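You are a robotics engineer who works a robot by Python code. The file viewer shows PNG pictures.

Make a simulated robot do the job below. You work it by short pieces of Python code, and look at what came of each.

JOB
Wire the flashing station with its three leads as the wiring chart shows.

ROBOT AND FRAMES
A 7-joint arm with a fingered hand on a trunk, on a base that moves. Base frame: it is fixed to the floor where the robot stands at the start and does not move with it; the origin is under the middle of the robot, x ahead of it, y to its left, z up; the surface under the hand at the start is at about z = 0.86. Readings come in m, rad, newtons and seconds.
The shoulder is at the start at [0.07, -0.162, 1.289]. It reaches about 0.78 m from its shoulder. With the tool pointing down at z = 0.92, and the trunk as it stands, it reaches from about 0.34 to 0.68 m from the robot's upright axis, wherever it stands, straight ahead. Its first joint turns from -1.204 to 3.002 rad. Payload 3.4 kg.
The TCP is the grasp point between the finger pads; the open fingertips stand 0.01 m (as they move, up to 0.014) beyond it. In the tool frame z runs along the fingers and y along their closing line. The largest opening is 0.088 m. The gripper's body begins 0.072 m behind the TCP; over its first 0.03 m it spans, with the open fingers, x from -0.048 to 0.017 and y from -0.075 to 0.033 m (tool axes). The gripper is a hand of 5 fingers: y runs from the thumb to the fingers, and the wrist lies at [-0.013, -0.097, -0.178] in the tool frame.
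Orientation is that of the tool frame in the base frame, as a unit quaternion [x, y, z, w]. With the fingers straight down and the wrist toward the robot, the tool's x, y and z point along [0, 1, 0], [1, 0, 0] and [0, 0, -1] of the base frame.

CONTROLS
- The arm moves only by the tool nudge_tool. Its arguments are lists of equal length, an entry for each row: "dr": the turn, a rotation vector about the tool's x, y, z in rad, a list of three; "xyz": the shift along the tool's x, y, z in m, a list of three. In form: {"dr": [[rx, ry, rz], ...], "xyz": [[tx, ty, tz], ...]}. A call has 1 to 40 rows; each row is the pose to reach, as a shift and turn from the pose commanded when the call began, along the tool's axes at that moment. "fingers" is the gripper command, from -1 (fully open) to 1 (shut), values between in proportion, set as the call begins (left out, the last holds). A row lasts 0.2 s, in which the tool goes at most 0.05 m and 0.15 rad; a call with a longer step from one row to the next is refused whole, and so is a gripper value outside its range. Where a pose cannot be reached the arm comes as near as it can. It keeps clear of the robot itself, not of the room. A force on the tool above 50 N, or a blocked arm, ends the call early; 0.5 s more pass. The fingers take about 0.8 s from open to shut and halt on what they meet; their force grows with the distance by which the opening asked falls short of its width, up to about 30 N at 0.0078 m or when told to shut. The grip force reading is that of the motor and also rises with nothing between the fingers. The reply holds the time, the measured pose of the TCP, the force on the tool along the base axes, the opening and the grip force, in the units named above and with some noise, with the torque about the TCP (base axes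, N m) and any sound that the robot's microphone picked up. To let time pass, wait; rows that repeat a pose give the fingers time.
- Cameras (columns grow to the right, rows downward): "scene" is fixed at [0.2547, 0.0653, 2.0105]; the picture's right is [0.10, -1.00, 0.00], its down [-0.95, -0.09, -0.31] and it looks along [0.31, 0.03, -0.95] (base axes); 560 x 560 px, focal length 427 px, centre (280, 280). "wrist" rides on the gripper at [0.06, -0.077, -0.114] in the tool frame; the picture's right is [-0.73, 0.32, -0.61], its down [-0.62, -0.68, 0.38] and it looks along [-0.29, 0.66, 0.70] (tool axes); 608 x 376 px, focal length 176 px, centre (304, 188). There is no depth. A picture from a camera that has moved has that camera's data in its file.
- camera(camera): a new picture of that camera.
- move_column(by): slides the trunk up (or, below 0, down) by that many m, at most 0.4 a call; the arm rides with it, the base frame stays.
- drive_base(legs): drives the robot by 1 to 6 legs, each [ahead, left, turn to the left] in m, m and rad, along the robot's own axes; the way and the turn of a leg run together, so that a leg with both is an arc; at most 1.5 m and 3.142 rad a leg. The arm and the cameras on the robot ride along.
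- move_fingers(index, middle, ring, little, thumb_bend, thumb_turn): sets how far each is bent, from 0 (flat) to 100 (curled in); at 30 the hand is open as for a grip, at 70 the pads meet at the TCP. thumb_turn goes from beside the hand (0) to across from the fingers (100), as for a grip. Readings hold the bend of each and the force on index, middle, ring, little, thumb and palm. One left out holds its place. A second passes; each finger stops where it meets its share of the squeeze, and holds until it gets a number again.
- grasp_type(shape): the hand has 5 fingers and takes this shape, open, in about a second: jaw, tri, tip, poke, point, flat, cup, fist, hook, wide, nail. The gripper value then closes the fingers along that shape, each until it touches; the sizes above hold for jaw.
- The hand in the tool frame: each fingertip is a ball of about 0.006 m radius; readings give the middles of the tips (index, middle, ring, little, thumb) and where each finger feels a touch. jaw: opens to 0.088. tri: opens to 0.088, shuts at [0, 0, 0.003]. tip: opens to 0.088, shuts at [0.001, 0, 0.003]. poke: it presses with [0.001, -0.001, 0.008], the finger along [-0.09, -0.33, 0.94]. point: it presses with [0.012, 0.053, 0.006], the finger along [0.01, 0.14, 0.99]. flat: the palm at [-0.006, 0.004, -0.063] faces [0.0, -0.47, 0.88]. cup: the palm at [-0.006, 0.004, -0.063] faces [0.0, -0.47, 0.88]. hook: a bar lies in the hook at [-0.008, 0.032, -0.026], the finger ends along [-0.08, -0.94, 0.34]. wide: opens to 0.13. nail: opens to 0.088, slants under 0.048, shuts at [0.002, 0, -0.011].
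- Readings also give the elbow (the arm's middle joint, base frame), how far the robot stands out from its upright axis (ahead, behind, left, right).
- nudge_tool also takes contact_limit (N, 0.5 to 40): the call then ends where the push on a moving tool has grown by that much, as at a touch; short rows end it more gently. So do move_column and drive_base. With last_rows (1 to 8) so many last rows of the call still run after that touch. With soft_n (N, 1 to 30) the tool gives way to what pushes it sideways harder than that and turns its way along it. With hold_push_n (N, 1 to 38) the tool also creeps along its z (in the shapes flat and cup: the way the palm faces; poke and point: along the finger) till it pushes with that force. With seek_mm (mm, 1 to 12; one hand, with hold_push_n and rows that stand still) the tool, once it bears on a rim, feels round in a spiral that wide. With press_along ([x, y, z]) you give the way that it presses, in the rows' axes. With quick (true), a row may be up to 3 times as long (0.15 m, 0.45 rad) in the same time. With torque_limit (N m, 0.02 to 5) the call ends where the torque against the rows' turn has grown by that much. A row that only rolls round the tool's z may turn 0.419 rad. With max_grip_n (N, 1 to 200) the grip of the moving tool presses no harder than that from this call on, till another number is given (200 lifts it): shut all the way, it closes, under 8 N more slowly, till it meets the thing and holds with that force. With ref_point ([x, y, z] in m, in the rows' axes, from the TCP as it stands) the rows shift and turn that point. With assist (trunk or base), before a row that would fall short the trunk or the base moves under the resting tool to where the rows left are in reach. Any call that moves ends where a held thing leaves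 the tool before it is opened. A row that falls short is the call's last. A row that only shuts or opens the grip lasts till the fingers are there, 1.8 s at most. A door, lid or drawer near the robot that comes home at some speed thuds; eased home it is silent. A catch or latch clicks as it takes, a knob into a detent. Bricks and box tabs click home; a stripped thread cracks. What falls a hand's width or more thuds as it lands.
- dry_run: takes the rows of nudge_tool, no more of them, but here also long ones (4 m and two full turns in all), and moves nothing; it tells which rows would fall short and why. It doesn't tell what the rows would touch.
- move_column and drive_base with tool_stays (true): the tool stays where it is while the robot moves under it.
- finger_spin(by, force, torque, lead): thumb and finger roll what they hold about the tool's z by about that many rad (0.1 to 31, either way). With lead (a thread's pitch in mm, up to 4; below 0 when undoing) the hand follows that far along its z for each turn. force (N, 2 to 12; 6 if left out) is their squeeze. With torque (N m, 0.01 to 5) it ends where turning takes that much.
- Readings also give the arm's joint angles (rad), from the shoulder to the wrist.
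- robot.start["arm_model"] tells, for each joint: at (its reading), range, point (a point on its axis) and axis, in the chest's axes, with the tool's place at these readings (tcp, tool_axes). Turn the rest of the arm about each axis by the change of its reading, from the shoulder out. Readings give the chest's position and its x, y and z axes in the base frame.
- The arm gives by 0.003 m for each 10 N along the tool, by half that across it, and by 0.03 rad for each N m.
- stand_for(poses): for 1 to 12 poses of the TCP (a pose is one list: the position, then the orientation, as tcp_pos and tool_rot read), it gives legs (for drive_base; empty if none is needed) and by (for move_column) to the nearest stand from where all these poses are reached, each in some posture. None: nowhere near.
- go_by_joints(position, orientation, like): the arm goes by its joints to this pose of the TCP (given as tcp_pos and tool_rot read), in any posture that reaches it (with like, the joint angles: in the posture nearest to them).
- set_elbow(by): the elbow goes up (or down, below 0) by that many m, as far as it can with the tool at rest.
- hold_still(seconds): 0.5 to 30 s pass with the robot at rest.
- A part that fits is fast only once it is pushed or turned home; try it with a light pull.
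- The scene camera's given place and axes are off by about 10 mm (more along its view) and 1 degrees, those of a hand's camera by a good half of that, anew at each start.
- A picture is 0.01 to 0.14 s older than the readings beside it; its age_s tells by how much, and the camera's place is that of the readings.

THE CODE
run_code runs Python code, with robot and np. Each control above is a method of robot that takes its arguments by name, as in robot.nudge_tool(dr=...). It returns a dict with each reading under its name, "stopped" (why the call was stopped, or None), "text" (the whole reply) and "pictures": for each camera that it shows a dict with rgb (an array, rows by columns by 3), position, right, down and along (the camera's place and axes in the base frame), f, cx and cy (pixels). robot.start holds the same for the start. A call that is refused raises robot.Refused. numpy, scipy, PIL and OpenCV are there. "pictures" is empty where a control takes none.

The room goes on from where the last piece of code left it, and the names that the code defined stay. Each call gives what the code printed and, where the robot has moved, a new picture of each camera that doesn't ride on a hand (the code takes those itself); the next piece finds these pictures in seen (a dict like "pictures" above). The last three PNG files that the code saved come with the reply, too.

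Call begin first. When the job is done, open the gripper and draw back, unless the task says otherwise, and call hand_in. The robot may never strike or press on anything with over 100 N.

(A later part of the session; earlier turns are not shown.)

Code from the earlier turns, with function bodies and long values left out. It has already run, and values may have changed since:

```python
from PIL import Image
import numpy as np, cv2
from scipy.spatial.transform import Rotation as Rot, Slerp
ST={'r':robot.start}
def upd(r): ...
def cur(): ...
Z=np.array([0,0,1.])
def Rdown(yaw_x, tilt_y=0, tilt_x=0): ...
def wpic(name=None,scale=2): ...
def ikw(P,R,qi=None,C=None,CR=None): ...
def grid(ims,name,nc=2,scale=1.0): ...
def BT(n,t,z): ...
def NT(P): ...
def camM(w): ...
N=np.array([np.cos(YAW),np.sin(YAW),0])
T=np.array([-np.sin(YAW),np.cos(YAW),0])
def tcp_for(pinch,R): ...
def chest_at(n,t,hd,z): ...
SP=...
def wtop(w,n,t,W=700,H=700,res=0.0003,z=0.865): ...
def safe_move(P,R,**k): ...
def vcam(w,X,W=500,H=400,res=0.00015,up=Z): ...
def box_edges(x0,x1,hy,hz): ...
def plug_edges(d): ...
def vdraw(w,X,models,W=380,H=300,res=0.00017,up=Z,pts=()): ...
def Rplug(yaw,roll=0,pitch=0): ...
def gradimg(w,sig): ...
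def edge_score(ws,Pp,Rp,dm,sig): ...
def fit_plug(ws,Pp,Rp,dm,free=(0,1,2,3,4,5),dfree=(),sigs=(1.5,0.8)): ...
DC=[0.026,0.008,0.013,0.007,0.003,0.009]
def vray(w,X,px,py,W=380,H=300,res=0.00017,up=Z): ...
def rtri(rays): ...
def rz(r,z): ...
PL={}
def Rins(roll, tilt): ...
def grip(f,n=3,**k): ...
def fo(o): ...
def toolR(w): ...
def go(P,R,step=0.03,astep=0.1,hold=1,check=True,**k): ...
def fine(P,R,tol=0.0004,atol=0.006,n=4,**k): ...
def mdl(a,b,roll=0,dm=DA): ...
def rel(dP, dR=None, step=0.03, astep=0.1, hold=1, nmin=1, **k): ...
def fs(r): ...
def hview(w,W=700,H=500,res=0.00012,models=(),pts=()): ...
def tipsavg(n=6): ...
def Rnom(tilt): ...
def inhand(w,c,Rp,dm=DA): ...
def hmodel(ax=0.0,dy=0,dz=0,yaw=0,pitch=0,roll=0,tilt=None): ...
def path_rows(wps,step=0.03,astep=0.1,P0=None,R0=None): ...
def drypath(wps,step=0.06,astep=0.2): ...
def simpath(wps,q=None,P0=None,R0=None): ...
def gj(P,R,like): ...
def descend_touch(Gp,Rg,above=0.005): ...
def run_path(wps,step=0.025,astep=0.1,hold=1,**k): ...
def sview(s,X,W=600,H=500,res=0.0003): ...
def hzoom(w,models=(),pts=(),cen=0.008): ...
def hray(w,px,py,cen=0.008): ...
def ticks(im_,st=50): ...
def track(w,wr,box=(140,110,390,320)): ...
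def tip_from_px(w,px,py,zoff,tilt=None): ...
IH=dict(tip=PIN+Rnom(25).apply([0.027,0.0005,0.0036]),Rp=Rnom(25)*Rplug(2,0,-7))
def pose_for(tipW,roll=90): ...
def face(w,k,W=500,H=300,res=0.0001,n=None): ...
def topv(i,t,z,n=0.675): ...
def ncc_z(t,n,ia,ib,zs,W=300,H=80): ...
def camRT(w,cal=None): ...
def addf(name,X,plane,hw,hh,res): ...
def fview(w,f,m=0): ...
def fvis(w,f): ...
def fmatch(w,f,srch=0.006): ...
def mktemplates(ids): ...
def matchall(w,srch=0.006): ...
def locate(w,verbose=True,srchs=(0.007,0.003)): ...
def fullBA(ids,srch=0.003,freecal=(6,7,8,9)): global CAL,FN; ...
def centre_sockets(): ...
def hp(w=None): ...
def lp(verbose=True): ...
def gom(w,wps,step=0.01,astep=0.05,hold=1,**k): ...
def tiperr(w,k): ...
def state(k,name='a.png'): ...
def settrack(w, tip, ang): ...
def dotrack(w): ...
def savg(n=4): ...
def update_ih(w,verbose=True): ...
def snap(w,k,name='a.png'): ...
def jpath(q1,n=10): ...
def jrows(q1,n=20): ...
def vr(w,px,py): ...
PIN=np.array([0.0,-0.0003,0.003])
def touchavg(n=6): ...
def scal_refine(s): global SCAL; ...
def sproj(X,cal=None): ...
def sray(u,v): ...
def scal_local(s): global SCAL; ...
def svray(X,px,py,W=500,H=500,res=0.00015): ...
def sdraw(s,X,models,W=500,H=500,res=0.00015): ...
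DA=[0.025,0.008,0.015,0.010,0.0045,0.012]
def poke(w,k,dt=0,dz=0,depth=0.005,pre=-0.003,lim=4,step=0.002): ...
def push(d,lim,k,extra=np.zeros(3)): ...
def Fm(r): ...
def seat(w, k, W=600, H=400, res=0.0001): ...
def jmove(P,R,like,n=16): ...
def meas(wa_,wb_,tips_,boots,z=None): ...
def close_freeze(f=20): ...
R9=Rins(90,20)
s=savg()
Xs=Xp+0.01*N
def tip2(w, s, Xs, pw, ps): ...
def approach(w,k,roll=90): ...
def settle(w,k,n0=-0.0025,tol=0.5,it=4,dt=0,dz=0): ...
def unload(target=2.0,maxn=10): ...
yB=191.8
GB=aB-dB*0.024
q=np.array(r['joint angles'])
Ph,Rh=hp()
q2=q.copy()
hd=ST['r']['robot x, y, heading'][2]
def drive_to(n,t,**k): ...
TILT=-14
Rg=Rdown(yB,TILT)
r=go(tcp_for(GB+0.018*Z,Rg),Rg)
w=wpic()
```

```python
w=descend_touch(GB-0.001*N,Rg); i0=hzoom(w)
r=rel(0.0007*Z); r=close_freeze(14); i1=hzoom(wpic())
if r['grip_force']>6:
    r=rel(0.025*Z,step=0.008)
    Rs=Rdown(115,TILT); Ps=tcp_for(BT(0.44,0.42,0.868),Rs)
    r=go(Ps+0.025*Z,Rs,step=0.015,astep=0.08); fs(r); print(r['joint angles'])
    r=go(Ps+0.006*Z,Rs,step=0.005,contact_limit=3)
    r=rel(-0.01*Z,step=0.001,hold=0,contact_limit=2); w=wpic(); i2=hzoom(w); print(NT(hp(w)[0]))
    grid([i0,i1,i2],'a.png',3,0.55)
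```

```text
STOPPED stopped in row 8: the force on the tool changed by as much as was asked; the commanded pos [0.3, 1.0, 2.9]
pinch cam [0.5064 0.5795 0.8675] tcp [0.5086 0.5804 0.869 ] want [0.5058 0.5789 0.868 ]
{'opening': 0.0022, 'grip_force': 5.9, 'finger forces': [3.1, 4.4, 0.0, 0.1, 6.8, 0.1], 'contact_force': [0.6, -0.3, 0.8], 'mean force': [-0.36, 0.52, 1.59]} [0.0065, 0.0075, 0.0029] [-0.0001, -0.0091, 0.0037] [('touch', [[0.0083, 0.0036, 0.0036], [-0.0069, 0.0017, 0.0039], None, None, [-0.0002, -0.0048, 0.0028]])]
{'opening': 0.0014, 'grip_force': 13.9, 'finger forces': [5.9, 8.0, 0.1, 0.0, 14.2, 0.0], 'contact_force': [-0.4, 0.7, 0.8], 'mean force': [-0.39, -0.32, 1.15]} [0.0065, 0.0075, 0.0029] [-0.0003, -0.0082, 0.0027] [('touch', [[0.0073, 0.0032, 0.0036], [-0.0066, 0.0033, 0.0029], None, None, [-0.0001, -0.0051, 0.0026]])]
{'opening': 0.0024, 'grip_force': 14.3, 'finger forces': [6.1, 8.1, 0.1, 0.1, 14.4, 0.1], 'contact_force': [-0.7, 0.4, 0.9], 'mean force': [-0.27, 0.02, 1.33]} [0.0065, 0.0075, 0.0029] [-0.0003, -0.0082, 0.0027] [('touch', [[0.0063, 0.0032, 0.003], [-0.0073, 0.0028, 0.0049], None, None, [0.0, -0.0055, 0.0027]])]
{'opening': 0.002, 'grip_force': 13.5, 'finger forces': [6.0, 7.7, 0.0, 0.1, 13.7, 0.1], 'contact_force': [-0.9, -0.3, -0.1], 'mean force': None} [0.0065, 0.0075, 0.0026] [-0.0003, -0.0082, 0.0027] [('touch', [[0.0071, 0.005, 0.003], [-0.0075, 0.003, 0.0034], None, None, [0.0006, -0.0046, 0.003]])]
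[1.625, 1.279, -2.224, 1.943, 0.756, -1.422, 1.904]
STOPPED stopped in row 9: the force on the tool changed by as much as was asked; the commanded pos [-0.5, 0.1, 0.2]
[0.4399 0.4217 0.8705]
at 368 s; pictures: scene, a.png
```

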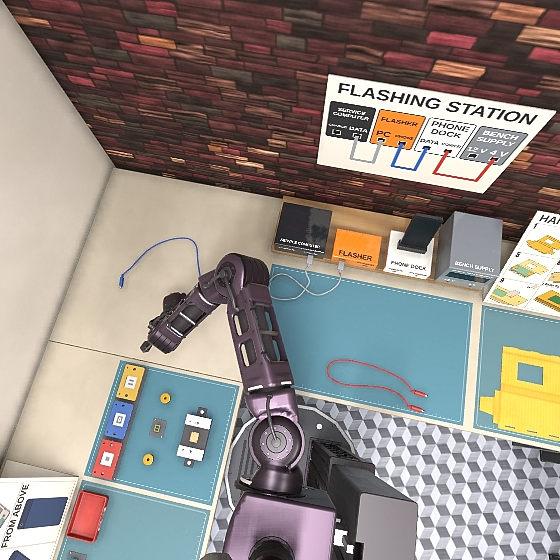

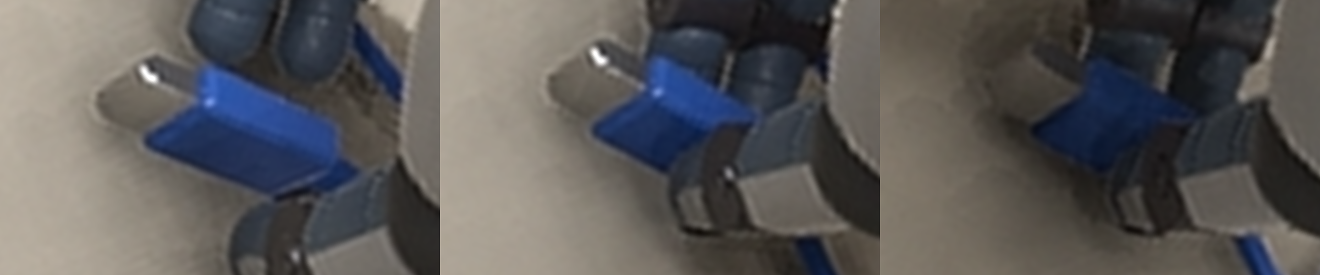

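```python
r=grip(fo(0.022),n=3)
r=rel(0.03*Z,step=0.01)
r=upd(robot.move_column(by=0.07))
r=go(BT(0.47,0.44,1.05),Rdown(125,-5,0)); print(r['joint angles'])
r=drive_to(0.0,0.0)
hd=ST['r']['robot x, y, heading'][2]
r=upd(robot.drive_base(legs=[[0,0,np.radians(55)-hd]],tool_stays=True)); print(r['stopped'],r['robot x, y, heading'],NT(cur()[0]),r['joint angles'])
q=np.array(r['joint angles']); Ph,Rh=hp(); q2=q.copy(); q2[4]-=np.pi; q2[5]*=-1; q2[6]-=np.pi
r=gj(Ph,Rh,q2)
Xc=BT(0.44,0.422,0.867)
r=go(BT(0.49,0.42,0.93),Rdown(110,15,-10)); w1=wpic(); print(r['joint angles'])
r=go(BT(0.44,0.41,0.92),Rdown(120,-15,-15)); w2=wpic(); print(r['joint angles'])
grid([ticks(vcam(w_,Xc,500,350,0.00015)) for w_ in (w1,w2)],'a.png')
```

```text
[1.726, 1.543, -2.026, 1.998, 0.768, -1.295, 1.51]
None [-0.0017, -0.0041, 1.483]
None [0.003, -0.0005, 0.961] [0.4497 0.4157 1.0502] [1.574, 0.723, -1.906, 1.663, 0.85, -1.211, 1.506]
plan [ 1.57  0.72 -1.91  1.67 -2.29  1.21 -1.63] 0.0
{'stopped': None, 'tcp_pos': [0.4923, 0.3581, 1.0485], 'contact_force': [-0.2, 1.2, 1.1], 'joint angles': [1.663, 0.719, -1.962, 1.691, -2.227, 1.211, -1.625]}
[1.274, 0.756, -1.901, 1.51, -2.808, 0.986, -0.983]
[1.393, 0.48, -2.178, 1.525, -2.679, 1.332, -1.215]
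at 387 s; pictures: scene, a.png
```

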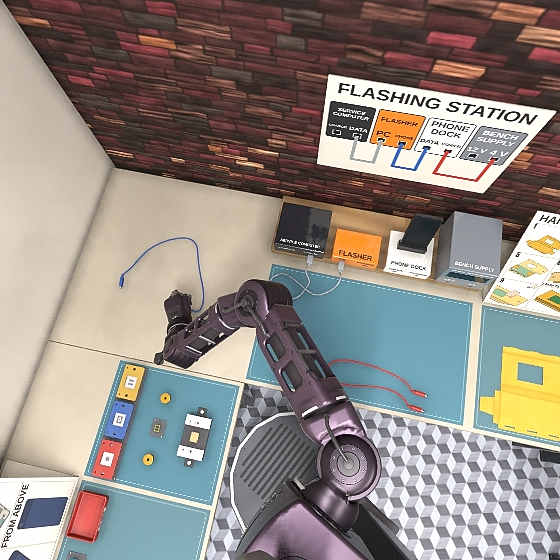

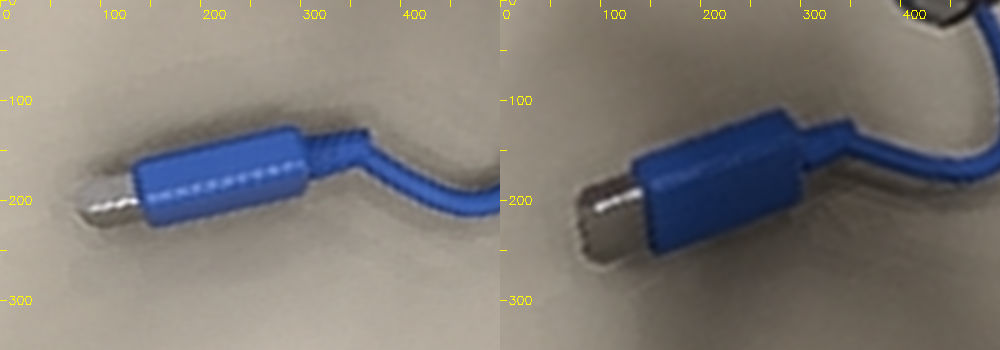

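```python
a,b,yawp=meas(w1,w2,[(76,203),(81,228)],[(367,143),(351,135)],0.8672)
dirp=np.array([np.cos(np.radians(yawp)),np.sin(np.radians(yawp)),0])
Gp=a-dirp*0.0255; Gp[2]=0.8685; TILT=20; Rg=Rdown(yawp,TILT)
r=go(tcp_for(Gp+0.03*Z,Rg),Rg); print(r['joint angles'])
r=go(tcp_for(Gp+0.015*Z,Rg),Rg); w=wpic(); i0=hzoom(w,[mdl(a,b,0,DA)])
w=descend_touch(Gp,Rg); fs(ST['r'])
grid([ticks(i0),ticks(hzoom(w))],'a.png',2,0.7)
```

```text
tri [0.4285 0.4457 0.866 ] [0.4499 0.4066 0.8668] [0. 0.] [0.0002 0.0002] 0.044620279993702
[0.4278 0.4454 0.8672] [0.4497 0.4066 0.8672] 0.04455712208189235 yaw 112.37166255518515
[1.276, 0.726, -1.974, 1.501, -2.709, 0.791, -0.949]
STOPPED stopped in row 10: the force on the tool changed by as much as was asked; the commanded po [1.2, -0.2, 1.1]
pinch cam [0.4409 0.4237 0.8696] tcp [0.4443 0.4218 0.8706] want [0.4403 0.4232 0.8685]
{'opening': 0.0213, 'grip_force': 0.0, 'finger forces': [0.0, 0.7, 0.1, 0.0, 0.0, 0.0], 'contact_force': [1.2, -0.2, 1.1], 'mean force': None} [0.0072, 0.0172, 0.004] [0.0005, -0.0173, 0.0028] [('touch', [None, [-0.0103, 0.015, 0.0107], None, None, None])]
at 393 s; pictures: scene, a.png
```

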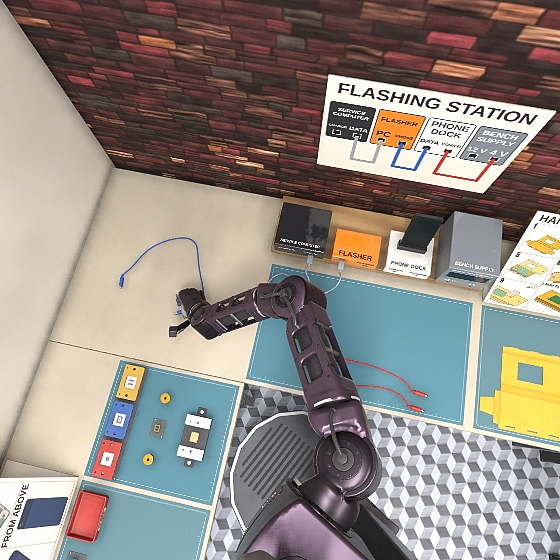

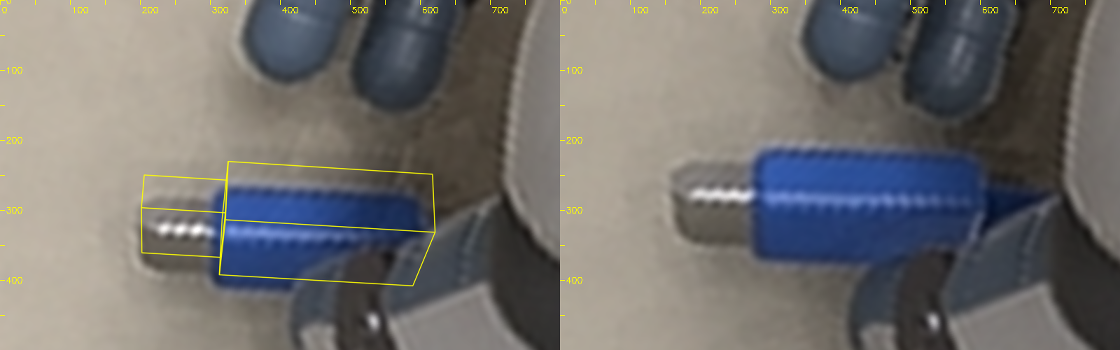

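```python
left=np.cross(Z,dirp)
r=rel(0.0002*Z+0.001*dirp+0.003*left)
r=close_freeze(24)
if r['grip_force']<18:
    r=grip(1,n=5,max_grip_n=26); r=upd(robot.move_fingers(little=100)); fs(r)
tv=touchavg(6); print(tv*1000)
w=wpic(); Image.fromarray(ticks(hzoom(w))).resize((560,350)).save('a.png')
```

```text
{'opening': 0.0025, 'grip_force': 6.1, 'finger forces': [3.8, 2.5, 0.0, 0.0, 6.3, 0.0], 'contact_force': [-0.1, -0.2, 0.3], 'mean force': [0.12, 0.07, 0.07]} [0.0079, 0.0066, 0.004] [-0.0005, -0.0093, 0.0029] [('touch', [[0.0065, 0.0035, 0.0044], [-0.0078, 0.0037, 0.003], None, None, [-0.0002, -0.0043, 0.0032]])]
{'opening': 0.0002, 'grip_force': 23.5, 'finger forces': [12.4, 12.2, 0.0, 0.0, 24.6, 0.0], 'contact_force': [-0.3, 1.1, 0.6], 'mean force': [0.06, 0.08, -0.02]} [0.0091, 0.0055, 0.0029] [-0.0013, -0.008, 0.0019] [('touch', [[0.0079, 0.0018, 0.003], [-0.0069, 0.0055, 0.003], None, None, [-0.0012, -0.0039, 0.0028]])]
{'opening': 0.0005, 'grip_force': 23.3, 'finger forces': [11.8, 11.9, 0.0, 0.1, 23.6, 0.1], 'contact_force': [-0.5, 0.5, 0.1], 'mean force': [-0.12, 0.06, -0.11]} [0.0072, 0.0074, 0.0046] [-0.0001, -0.0072, 0.0022] [('touch', [[0.0067, 0.0044, 0.0045], [-0.0066, 0.0056, 0.0032], None, None, [-0.0001, -0.0041, 0.0019]])]
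[[ 7.2333  3.9     4.1   ]
 [-6.9833  4.8833  3.1667]
 [ 0.1333 -4.1     1.8167]]
at 400 s; pictures: scene, a.png
```

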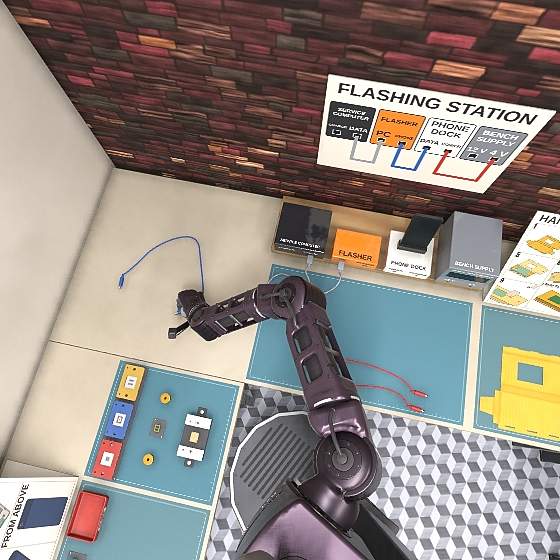

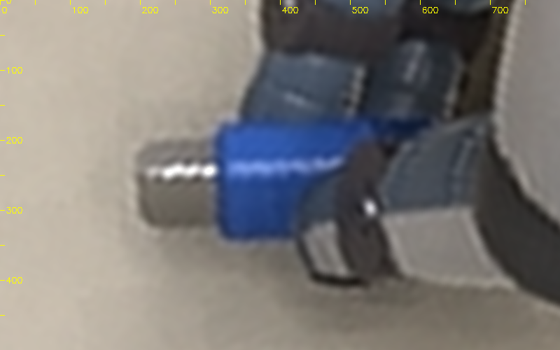

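```python
r=rel(0.05*Z,step=0.008)
r=go(BT(0.42,0.32,0.93),Rdown(95,15,0),step=0.02)
hd=ST['r']['robot x, y, heading'][2]
r=upd(robot.drive_base(legs=[[0,0,np.radians(20)-hd]],tool_stays=True)); print(r['stopped'],r['robot x, y, heading'],r['joint angles'],r['grip_force'])
wps=[(BT(0.41,0.15,0.945),Rot.from_euler('z',65,degrees=True)*Rins(45,15)),(BT(0.43,0.0,0.945),Rot.from_euler('z',35,degrees=True)*Rins(70,15)),(BT(0.50,-0.04,0.94),Rot.from_euler('z',10,degrees=True)*Rins(85,18)),(BT(0.56,-0.042,0.93),R9)]
print(drypath(wps+[(BT(0.645,-0.042,0.905),R9)])); r=run_path(wps,step=0.02); fs(r)
def look2(m,dm=DA):
    global s,w,Xs
    s=savg(); w=lp(); P,R=hp(w); Xp=P+R.apply(PIN); Xs=Xp+0.01*N
    grid([ticks(sview(s,Xs,500,500,0.00015))[:,:400],sdraw(s,Xs,[inhand(w,*m,dm)])[:,:400]],'a.png',2)
    grid([ticks(hzoom(w))[:420,:650],hzoom(w,[inhand(w,*m,dm)])[:420,:650]],'b.png',2)
look2(hmodel(0.0015,dy=-0.001,dz=-0.0025,yaw=3,roll=4))
```

```text
None [0.0001, -0.002, 0.36] [1.285, 0.119, -1.909, 1.501, -2.59, 1.187, -1.026] 23.4
(17, 'every row is in reach')
[0.4116 0.1494 0.9444] [1.185, 0.75, -1.662, 1.866, -1.957, 1.086, -0.871] 24.1 [0.3, 1.0, -0.9]
[ 0.4307 -0.0046  0.9436] [0.892, 1.314, -1.557, 1.904, -1.389, 0.613, -1.19] 24.0 [0.9, 0.0, 0.0]
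[ 0.5016 -0.0385  0.9425] [0.579, 1.351, -1.337, 1.714, -0.644, 0.342, -1.628] 23.8 [-1.0, -0.2, -0.6]
[ 0.5628 -0.0446  0.9284] [0.466, 1.23, -1.164, 1.506, -0.421, 0.339, -1.745] 23.8 [0.3, 0.1, -0.3]
{'opening': 0.0009, 'grip_force': 23.8, 'finger forces': [13.0, 11.1, 0.1, 0.1, 24.0, 0.0], 'contact_force': [0.3, 0.1, -0.3], 'mean force': None} [0.0065, 0.0078, 0.0044] [0.0007, -0.0071, 0.0011] [('touch', [[0.0073, 0.0042, 0.0042], [-0.0064, 0.0049, 0.0026], None, None, [0.0017, -0.0032, 0.0022]])]
loc 275 dx mm [ 1.4 -0.9 -3.2] rot deg [ 0.32 -0.16  0.45] n 31 med 0.11 {'l_fPC': 0.1, 's_fPh': 0.1, 'l_fPh': 0.1, 's_dD': 0.1, 'tf0': 0.1, 'tf1': 0.1, 'tf2': 0.1, 'tf3': 0.1, 'mTL': 0.6}
at 418 s; pictures: scene, a.png, b.png
```

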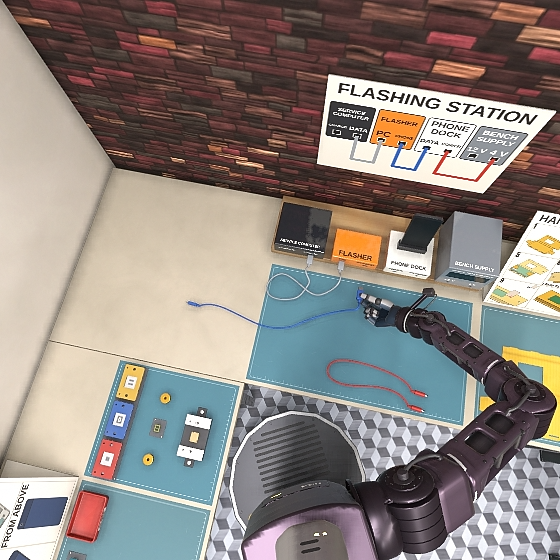

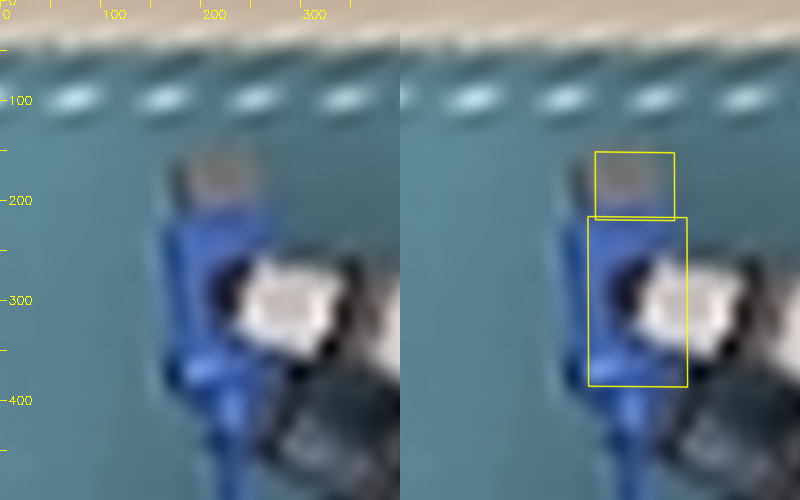

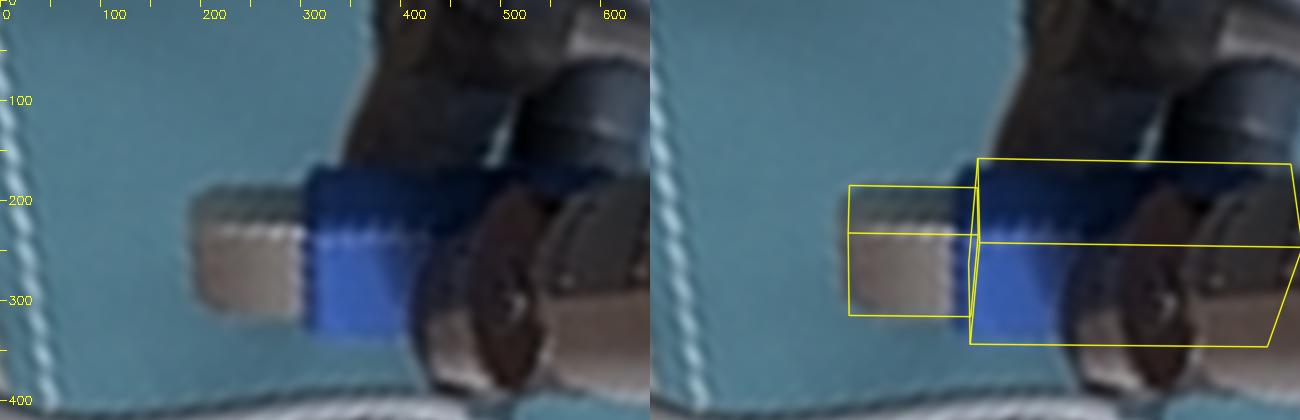

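```python
tip2(w,s,Xs,(190,251),(218,150)); IH['Rp']=Rnom(TILT)*Rplug(2.5,4,2)
w=approach(w,'fPh'); i0=ticks(hzoom(w,pts=[SP['fPh'],hp(w)[0]+hp(w)[1].apply(IH['tip'])]))
w=settle(w,'fPh')
w,e,r=poke(w,'fPh',pre=None); i1=ticks(hzoom(w,pts=[SP['fPh'],hp(w)[0]+hp(w)[1].apply(IH['tip'])]))
grid([i0[:420,:650],i1[:420,:650]],'a.png',2,0.9)
```

```text
tip in plug frame mm [24.8 -0.8 -4.4]
[0.717, 1.162, -1.408, 1.349, -0.511, 0.356, -1.569]
tip-socket mm (n,t,z) [-30.21   0.76   4.16] axis [ 1.    -0.001  0.007]
[0.749, 1.098, -1.398, 1.197, -0.515, 0.454, -1.569] [13.0, 11.1, 0.1, 0.1, 23.9, 0.1]
loc 277 dx mm [ 0.8 -1.5 -1.6] rot deg [ 0.38 -0.28  0.47] n 25 med 0.14 {'s_dD': 0.1, 'l_dD': 0.3, 'tf0': 0.2, 'tf1': 0.1, 'tf2': 0.1, 'tf3': 0.0, 'td0': 0.3}
tip-socket mm (n,t,z) [-6.69 -0.56 -0.3 ] axis [ 1.    -0.001 -0.002]
tip-socket mm (n,t,z) [-2.82  0.21 -0.46] axis [ 1.    -0.    -0.002]
STOPPED stopped in row 6: the force on the tool changed by as much a [-2.5, -0.2, 1.0]
tip-socket mm (n,t,z) [ 2.82 -0.61  0.04] axis [ 1.  0. -0.]
force [-4.2488  0.2276 -1.57  ] [12.8, 11.6, 0.0, 0.0, 24.5, 0.1] []
at 425 s; pictures: scene, a.png
```

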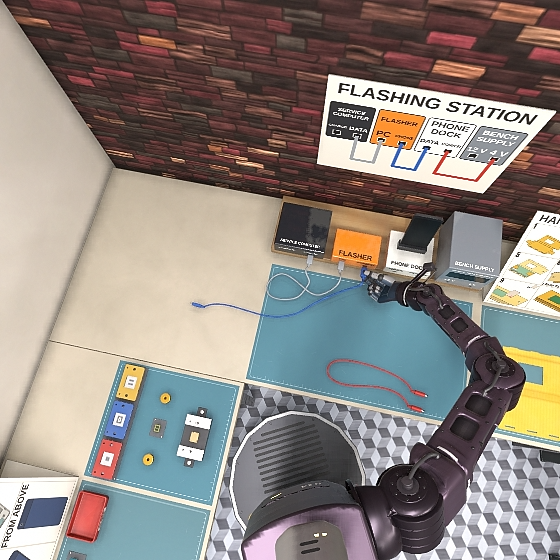

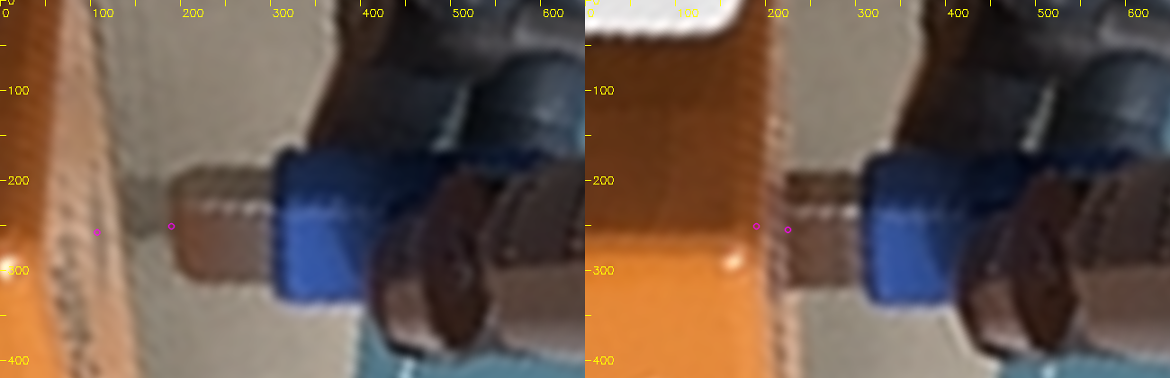

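```python
w,r=push(0.008,12,'fPh'); w,r=push(0.005,9,'fPh'); i0=ticks(hzoom(w,pts=[SP['fPh']]))
w,r=push(0.004,8,'fPh'); i1=ticks(hzoom(w,pts=[SP['fPh']]))
grid([i0[:420,100:],i1[:420,100:]],'a.png',2,0.8)
```

```text
F [-10.3  -1.2   0.4] [12.0, 13.1, 0.0, 0.0, 25.2, 0.0] [[0.0076, 0.0043, 0.004], [-0.007, 0.0046, 0.0033], None, None, [-0.0008, -0.0026, 0.0026]] []
tip-socket mm (n,t,z) [ 5.8  -0.98 -0.52] axis [ 1.     0.006 -0.004]
F [-10.4  -1.1  -1. ] [12.6, 13.1, 0.0, 0.1, 24.8, 0.1] [[0.0063, 0.0043, 0.0044], [-0.0071, 0.0048, 0.0038], None, None, [-0.0008, -0.0038, 0.0023]] []
tip-socket mm (n,t,z) [10.89 -0.48 -0.94] axis [ 1.     0.007 -0.005]
F [-15.1   0.1  -1.3] [12.6, 13.2, 0.1, 0.0, 25.1, 0.1] [[0.0064, 0.0037, 0.0034], [-0.0061, 0.0053, 0.0036], None, None, [-0.0011, -0.0031, 0.0021]] []
tip-socket mm (n,t,z) [11.72 -0.54 -0.97] axis [ 1.     0.01  -0.007]
at 430 s; pictures: scene, a.png
```

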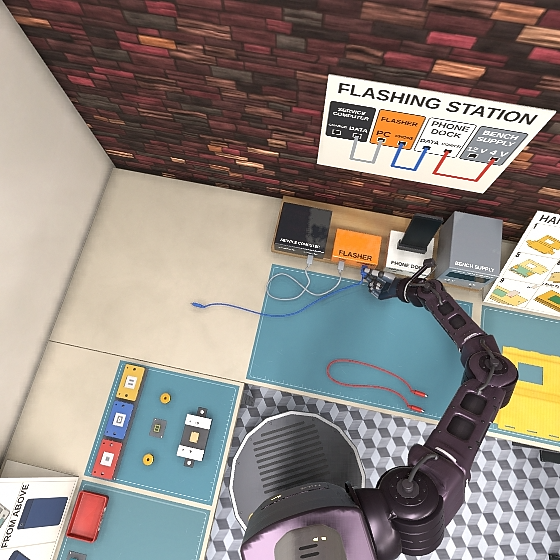

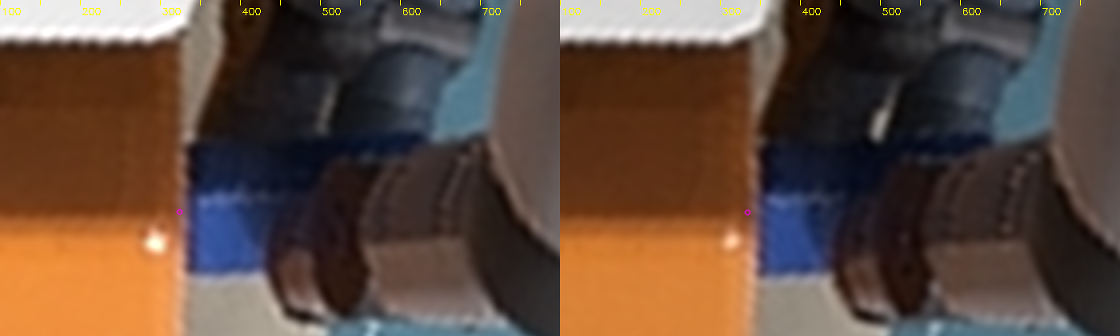

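```python
w,r=push(0.0025,6,'fPh'); i0=ticks(hzoom(w,pts=[SP['fPh']]))
unload(2.0)
r=grip(fo(0.018),n=3); print(r['finger forces'])
r=rel(-0.006*N-0.002*T,step=0.003,contact_limit=4)
r=rel(-0.02*T-0.008*N,step=0.005,contact_limit=4)
w=lp(); print(NT(camRT(w)[0]))
grid([i0[:450,100:],seat(w,'fPh',700,450,0.00006)],'a.png',2,0.8)
```

```text
F [-17.3  -0.2  -0.7] [12.3, 13.5, 0.0, 0.0, 25.7, 0.0] [[0.0063, 0.0037, 0.0037], [-0.0079, 0.0048, 0.0031], None, None, [-0.0014, -0.0029, 0.0021]] []
tip-socket mm (n,t,z) [12.86 -0.51 -1.15] axis [ 1.     0.012 -0.008]
[[-17.4, -0.7, -1.3], [-13.2, -0.2, -1.6], [-8.9, -1.1, -1.7], [-3.9, 1.0, -0.0], [-2.6, -0.2, -0.2], [-0.7, 0.1, -0.6], [2.0, 0.5, 0.3]]
[0.1, 0.0, 0.0, 0.0, 0.1, 0.1]
loc 296 dx mm [ 0.2 -0.9 -2.2] rot deg [ 0.41 -0.05  0.55] n 26 med 0.19 {'l_dD': 0.1, 'tf0': 0.2, 'tf1': 0.2, 'tf2': 0.0, 'tf3': 0.1, 'td0': 0.3, 'td1': 0.2, 'mTL': 0.5}
[ 0.6432 -0.1884  0.9885]
at 444 s; pictures: scene, a.png
```

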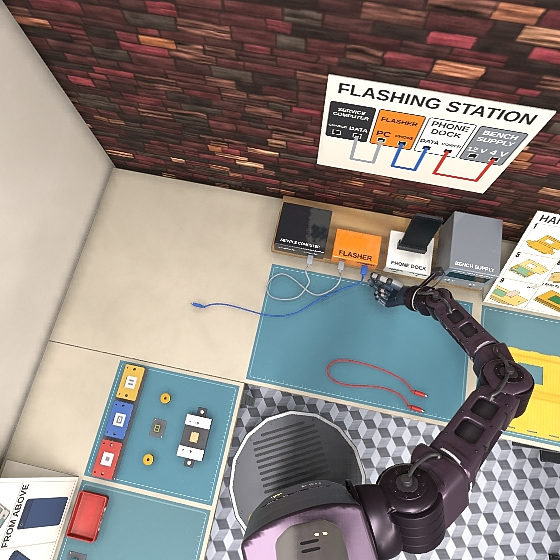

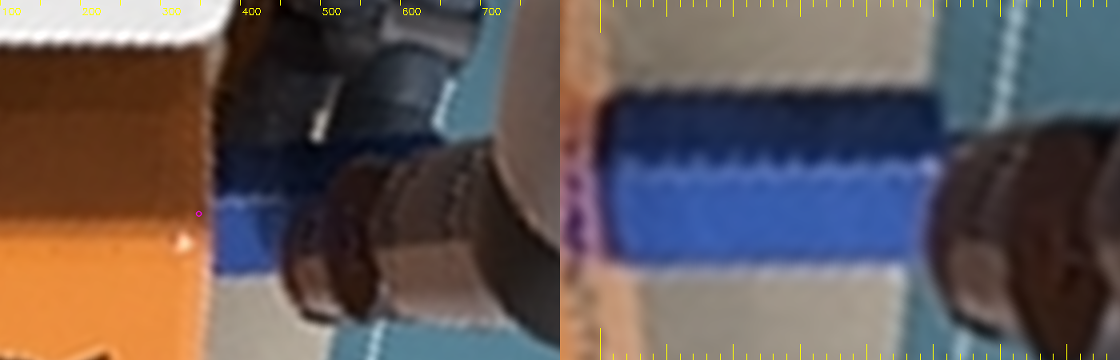

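```python
r=rel(-0.07*N+0.055*Z-0.005*T,step=0.02)
r=jmove(BT(0.47,-0.02,1.0),Rot.from_euler('z',45,degrees=True)*Rins(50,15),[1.2,1.3,-1.6,1.9,-1.54,0.9,-1.0])
r=go(BT(0.47,0.10,0.99),Rdown(85,10,0)); print(r['joint angles'])
hd=ST['r']['robot x, y, heading'][2]
r=upd(robot.drive_base(legs=[[0,0,np.radians(48)-hd]])); print(r['stopped'],r['robot x, y, heading'],NT(cur()[0]))
Xc=rz(sray(196,304),0.866); print(NT(Xc))
r=go(Xc+BT(0.05,-0.005,0.06),Rdown(90,15,-10)); w1=wpic(); print(r['joint angles'])
r=go(Xc+BT(0.0,-0.01,0.055),Rdown(100,-10,-12)); w2=wpic(); print(r['joint angles'])
grid([ticks(vcam(w_,Xc,500,350,0.00015)) for w_ in (w1,w2)],'a.png')
```

```text
q1 [ 1.23  1.33 -1.62  2.   -1.68  1.   -1.03] 0.0
lowest 0.93 max n 0.587 [[0.56, -0.07, 0.96], [0.52, -0.04, 0.98], [0.49, -0.01, 0.99], [0.47, -0.01, 0.99], [0.46, -0.01, 0.99], [0.47, -0.02, 1.0]]
None [1.196, 1.332, -1.564, 2.014, -1.695, 1.014, -1.023]
[1.525, 0.764, -2.072, 2.157, -2.594, 1.316, -0.927]
None [0.0012, -0.002, 0.838] [0.3753 0.3052 0.9889]
[0.4639 0.3922 0.866 ]
[1.323, 0.541, -1.986, 1.393, -2.656, 1.192, -0.787]
[1.44, 0.298, -2.236, 1.353, -2.384, 1.335, -1.059]
at 458 s; pictures: scene, a.png
```

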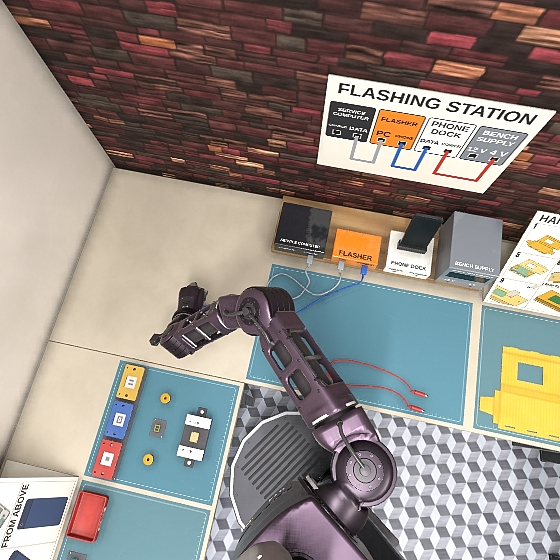

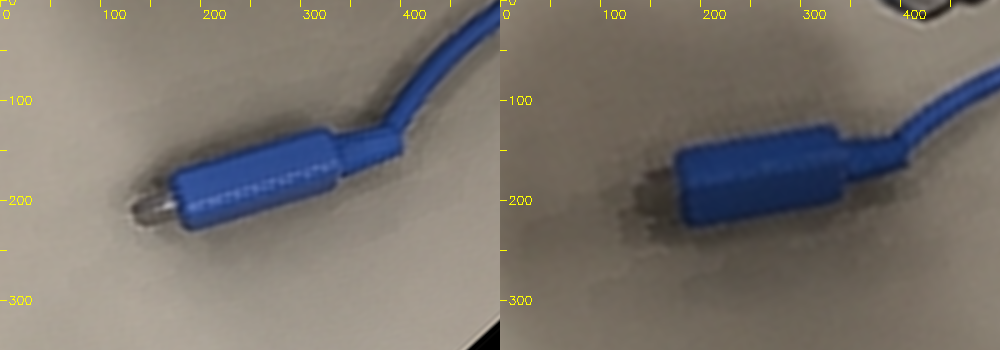

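```python
a,b,yawp=meas(w1,w2,[(133,214),(137,207)],[(401,139),(406,152)],0.8662)
dirp=np.array([np.cos(np.radians(yawp)),np.sin(np.radians(yawp)),0])
DC=[0.0245,0.0072,0.0125,0.0068,0.0027,0.0085]
PIN=np.array([0.0005,-0.0005,0.0033])
r=go(Xc+BT(0.0,-0.01,0.07),Rdown(yawp,20,0))
r=upd(robot.grasp_type(shape='tip')); r=grip(fo(0.022))
Gp=a-dirp*0.022; Gp[2]=0.8662; TILT=36; Rg=Rdown(yawp,TILT)
r=go(tcp_for(Gp+0.03*Z,Rg),Rg); print(r['joint angles'])
r=go(tcp_for(Gp+0.015*Z,Rg),Rg); w=wpic(); i0=hzoom(w,[mdl(a,b,0,DC)])
w=descend_touch(Gp,Rg); fs(ST['r'])
grid([ticks(i0),ticks(hzoom(w))],'a.png',2,0.7)
```

```text
tri [0.465  0.4101 0.8631] [0.4606 0.3689 0.8673] [0.0006 0.0006] [0.0003 0.0003] 0.041635745243863265
[0.4633 0.4102 0.8662] [0.4612 0.3685 0.8662] 0.04177311422235894 yaw 80.2284270004814
[1.34, 0.522, -2.22, 1.541, -2.857, 1.089, -0.086]
STOPPED stopped in row 8: the force on the tool changed by as much as was asked; the commanded pos [0.2, 0.6, 0.4]
pinch cam [0.4617 0.3867 0.8674] tcp [0.4658 0.3849 0.8691] want [0.4622 0.3883 0.8662]
{'opening': 0.0212, 'grip_force': 0.1, 'finger forces': [0.0, 0.0, 0.1, 0.1, 0.1, 0.1], 'contact_force': [0.2, 0.6, 0.4], 'mean force': None} [0.0007, 0.0166, 0.0038] [0.0008, -0.018, 0.0034] []
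at 468 s; pictures: scene, a.png
```

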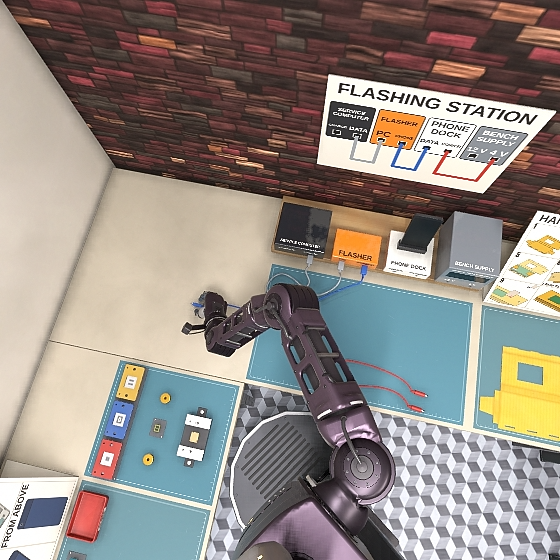

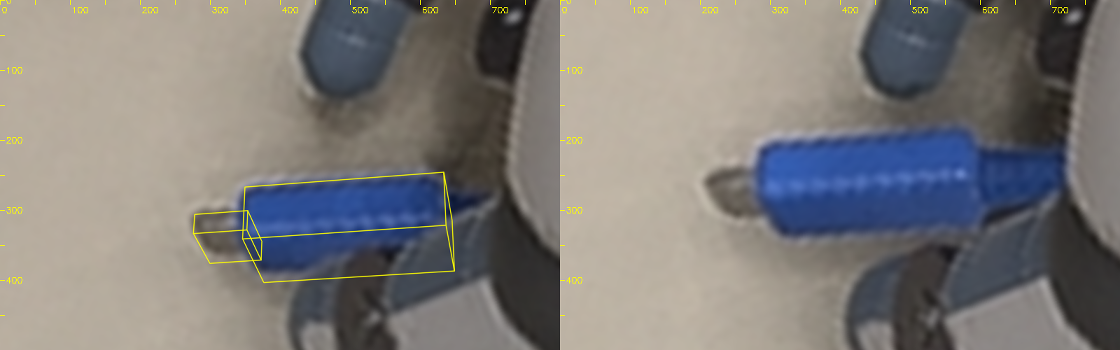

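```python
left=np.cross(Z,dirp)
r=rel(0.0002*Z+0.0012*dirp+0.0005*left)
r=grip(1,n=4,max_grip_n=6); fs(r)
r=grip(1,n=4,max_grip_n=20); fs(r)
for i in range(8):
    ft=r['fingertips']
    if abs(ft[0][0]-ft[4][0])<0.001 and r['grip_force']>15: break
    r=grip(1,n=3,max_grip_n=21+i); print(r['grip_force'],r['fingertips'][0],r['fingertips'][4])
r=upd(robot.move_fingers(little=100)); fs(r)
tv=touchavg(6); print(tv*1000)
w=wpic(); wtab=w; Image.fromarray(ticks(hzoom(w))).save('a.png')
```

```text
{'opening': 0.0006, 'grip_force': 3.4, 'finger forces': [3.5, 0.1, 0.0, 0.0, 3.3, 0.1], 'contact_force': [0.4, 0.4, -0.3], 'mean force': [-0.01, -0.04, 0.29]} [0.0013, 0.0082, 0.0042] [0.0008, -0.0089, 0.003] [('touch', [[0.001, 0.0045, 0.0038], None, None, None, [-0.0004, -0.0041, 0.003]])]
{'opening': 0.0022, 'grip_force': 9.3, 'finger forces': [9.6, 0.0, 0.0, 0.0, 9.9, 0.1], 'contact_force': [0.0, -0.1, 0.7], 'mean force': [-0.1, -0.11, 0.24]} [0.0003, 0.0066, 0.0039] [-0.0001, -0.0083, 0.0022] [('touch', [[0.0002, 0.0042, 0.0025], None, None, None, [0.0003, -0.0037, 0.0025]])]
9.1 [0.0003, 0.0066, 0.0039] [0.0008, -0.0083, 0.002]
9.9 [0.0029, 0.007, 0.0045] [0.0002, -0.0081, 0.0034]
9.9 [0.0029, 0.007, 0.0045] [0.0015, -0.0082, 0.0025]
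10.5 [0.0029, 0.007, 0.0045] [0.0044, -0.0083, 0.0022]
11.3 [0.0032, 0.0055, 0.0036] [0.0066, -0.0081, 0.0032]
11.9 [0.0006, 0.0072, 0.0027] [0.0055, -0.0077, 0.0029]
12.0 [0.0006, 0.0072, 0.0027] [0.0013, -0.0082, 0.0028]
12.7 [0.0006, 0.0072, 0.0027] [0.0013, -0.0082, 0.0028]
{'opening': 0.0, 'grip_force': 12.4, 'finger forces': [12.3, 0.1, 0.1, 0.0, 12.2, 0.0], 'contact_force': [0.6, -0.5, 0.1], 'mean force': [-0.09, -0.19, 0.2]} [0.0006, 0.0072, 0.0027] [0.0013, -0.0082, 0.0028] [('touch', [[0.0005, 0.004, 0.0033], None, None, None, [0.0006, -0.0047, 0.0029]])]
code62:6: RuntimeWarning: Mean of empty slice
  return np.nanmean(L,0)
[[ 1.1667  3.7333  3.0167]
 [    nan     nan     nan]
 [ 0.9667 -4.      2.9833]]
at 483 s; pictures: scene, a.png
```

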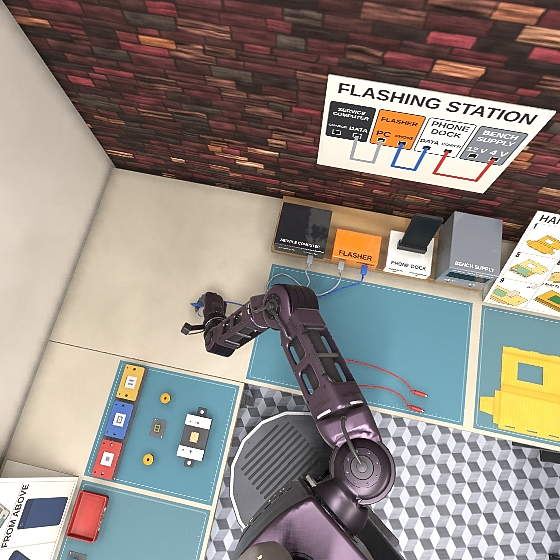

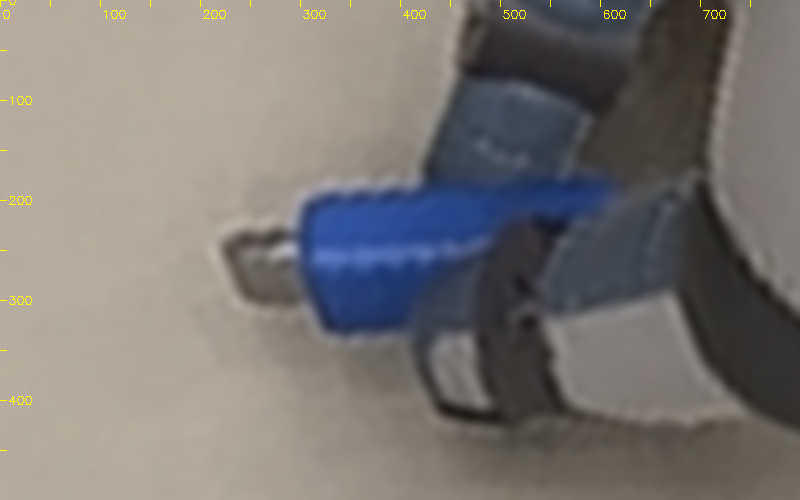

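```python
ok=0
for i in range(12):
    r=grip(1,n=3,max_grip_n=45); ft=r['fingertips']; t=r['touch']; print(r['grip_force'],ft[0],ft[4])
    ok=ok+1 if abs(ft[0][0]-ft[4][0])<0.0012 else 0
    if ok>=2: break
r=upd(robot.move_fingers(little=100)); fs(r)
tv=touchavg(6); print(tv*1000)
w=wpic(); wtab=w; Image.fromarray(ticks(hzoom(w))).save('a.png')
```

```text
13.2 [0.0006, 0.0072, 0.0027] [-0.0004, -0.0079, 0.0028]
13.9 [0.0022, 0.0065, 0.0032] [0.0002, -0.0086, 0.0028]
13.8 [0.0022, 0.0065, 0.0032] [0.0002, -0.0086, 0.0028]
13.8 [0.0022, 0.0065, 0.0032] [0.0025, -0.0069, 0.003]
13.6 [0.0022, 0.0065, 0.0032] [0.0026, -0.0079, 0.0028]
{'opening': 0.0, 'grip_force': 12.9, 'finger forces': [13.1, 0.1, 0.0, 0.0, 13.3, 0.1], 'contact_force': [0.5, 0.1, -0.1], 'mean force': [0.05, -0.14, -0.26]} [0.0022, 0.0065, 0.0032] [0.0026, -0.0079, 0.0028] [('touch', [[0.0028, 0.0039, 0.0026], None, None, None, [0.0033, -0.0044, 0.004]])]
[[ 2.9833  4.2667  2.95  ]
 [    nan     nan     nan]
 [ 3.15   -4.05    2.9667]]
at 491 s; pictures: scene, a.png
```

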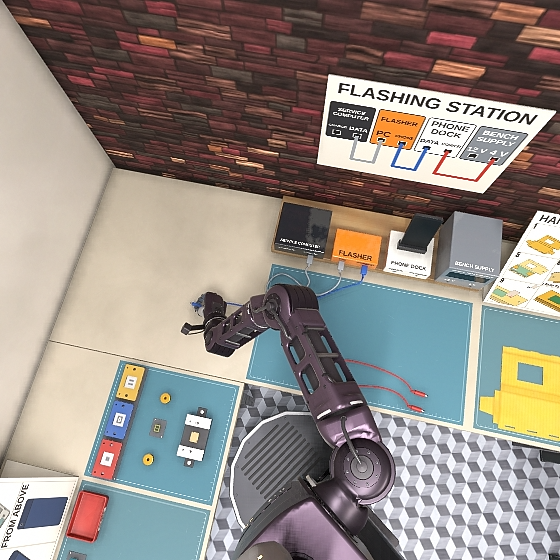

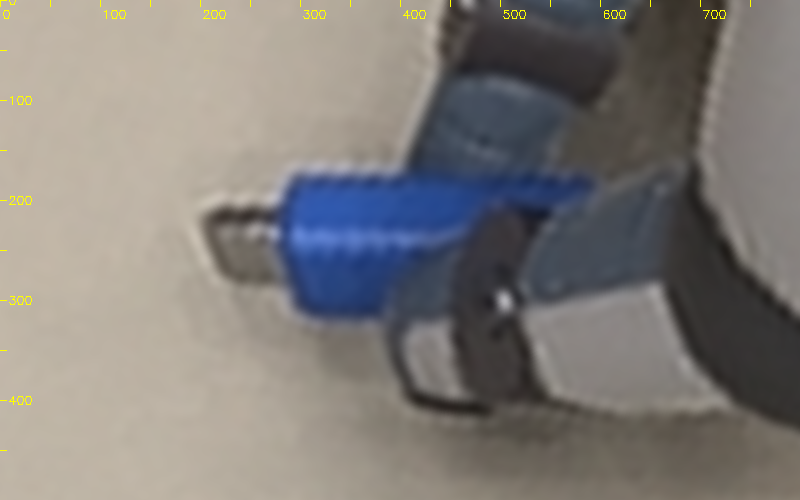

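```python
for k in range(3):
    r=grip(fo(0.02),n=3)
    r=grip(1,n=4,max_grip_n=(6,8,20)[k]); print('first',r['grip_force'],r['opening'])
    r=grip(1,n=4,max_grip_n=20); print('second',r['grip_force'],r['opening'])
    if r['grip_force']>16: break
ok=0
for i in range(12):
    r=grip(1,n=3,max_grip_n=20 if r['grip_force']>16 else 40); ft=r['fingertips']; print(r['grip_force'],ft[0],ft[4])
    ok=ok+1 if abs(ft[0][0]-ft[4][0])<0.0012 else 0
    if ok>=2: break
r=upd(robot.move_fingers(little=100)); fs(r)
tv=touchavg(6); print(tv*1000)
w=wpic(); wtab=w; Image.fromarray(ticks(hzoom(w))).save('a.png')
```

```text
first 5.9 0.0056
second 19.6 0.0031
19.8 [0.0013, 0.0045, 0.0022] [-0.0004, -0.009, 0.0027]
20.0 [0.0013, 0.0045, 0.0022] [-0.0004, -0.009, 0.0027]
20.1 [0.0013, 0.0045, 0.0022] [-0.0004, -0.009, 0.0027]
19.8 [0.0013, 0.0045, 0.0022] [-0.0004, -0.009, 0.0027]
19.8 [0.0013, 0.0045, 0.0022] [-0.0004, -0.009, 0.0027]
20.3 [0.0013, 0.0045, 0.0022] [-0.0004, -0.009, 0.0027]
19.9 [0.0013, 0.0045, 0.0022] [-0.0004, -0.009, 0.0027]
19.8 [0.0013, 0.0045, 0.0022] [0.0029, -0.0094, 0.0022]
19.6 [0.0013, 0.0045, 0.0022] [0.0019, -0.0089, 0.0023]
20.4 [0.0013, 0.0045, 0.0022] [0.0019, -0.0089, 0.0023]
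{'opening': 0.0, 'grip_force': 18.7, 'finger forces': [18.9, 0.0, 0.0, 0.0, 18.8, 0.0], 'contact_force': [-0.4, 0.1, -0.2], 'mean force': [0.15, -0.19, 0.02]} [0.0013, 0.0045, 0.0022] [-0.0007, -0.0088, 0.002] [('touch', [[0.0007, 0.0014, 0.0032], None, None, None, [-0.0011, -0.0052, 0.002]])]
[[ 0.9667  2.0167  3.35  ]
 [    nan     nan     nan]
 [ 0.1167 -4.7833  2.15  ]]
at 507 s; pictures: scene, a.png
```

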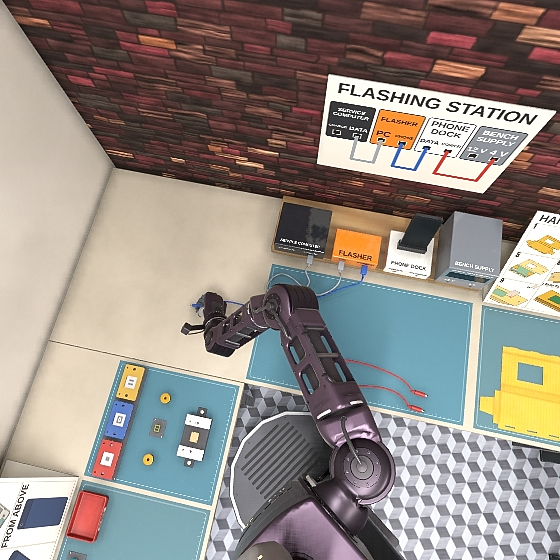

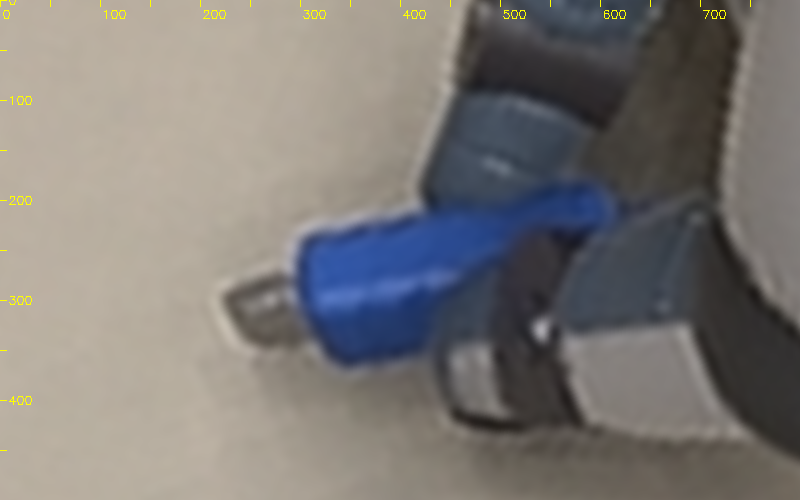

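```python
r=rel(0.06*Z,step=0.008)
r=go(BT(0.45,0.28,0.94),Rot.from_euler('z',80,degrees=True)*Rins(25,25),step=0.02); print(r['joint angles'])
hd=ST['r']['robot x, y, heading'][2]
r=upd(robot.drive_base(legs=[[0,0,np.radians(18)-hd]],tool_stays=True)); print(r['stopped'],r['robot x, y, heading'],r['joint angles'],r['grip_force'])
R9=Rins(90,36)
wps=[(BT(0.44,0.12,0.95),Rot.from_euler('z',62,degrees=True)*Rins(50,25)),(BT(0.45,-0.05,0.95),Rot.from_euler('z',32,degrees=True)*Rins(72,28)),(BT(0.50,-0.115,0.94),Rot.from_euler('z',10,degrees=True)*Rins(85,33)),(BT(0.56,-0.124,0.93),R9)]
print(drypath(wps+[(BT(0.645,-0.124,0.905),R9)])); r=run_path(wps,step=0.02); fs(r)
look2(hmodel(0.0025,dy=0.0,dz=-0.001,yaw=7,roll=0),DC)
```

```text
[1.513, 0.916, -2.171, 1.887, -2.365, 0.908, -0.4]
None [0.0045, -0.0005, 0.312] [1.45, 0.206, -2.061, 1.466, -2.114, 0.859, -0.712] 18.4
(14, 'every row is in reach')
[0.4416 0.1183 0.9532] [1.45, 0.803, -2.058, 1.868, -1.878, 0.668, -0.733] 18.7 [0.3, 0.3, 0.0]
STOPPED stopped in row 4: the held thing left the tool; the commanded pose is now the measured one [-0.8, -0.6, -0.3]
[0.4438 0.0741 0.9519] [1.414, 0.983, -2.068, 1.934, -1.887, 0.564, -0.689] 0.1 [-0.8, -0.6, -0.3]
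{'opening': 0.0136, 'grip_force': 0.1, 'finger forces': [0.1, 0.0, 0.0, 0.1, 0.0, 0.0], 'contact_force': [-0.8, -0.6, -0.3], 'mean force': None} [0.0066, -0.0172, -0.0087] [-0.0023, 0.01, -0.0065] []
loc 319 dx mm [ 0.2 -0.   0.7] rot deg [ 0.08 -0.03 -0.01] n 2 med 0.03 {'s_cCH': 0.0, 'mTL': 0.0}
at 519 s; pictures: scene, a.png, b.png
```

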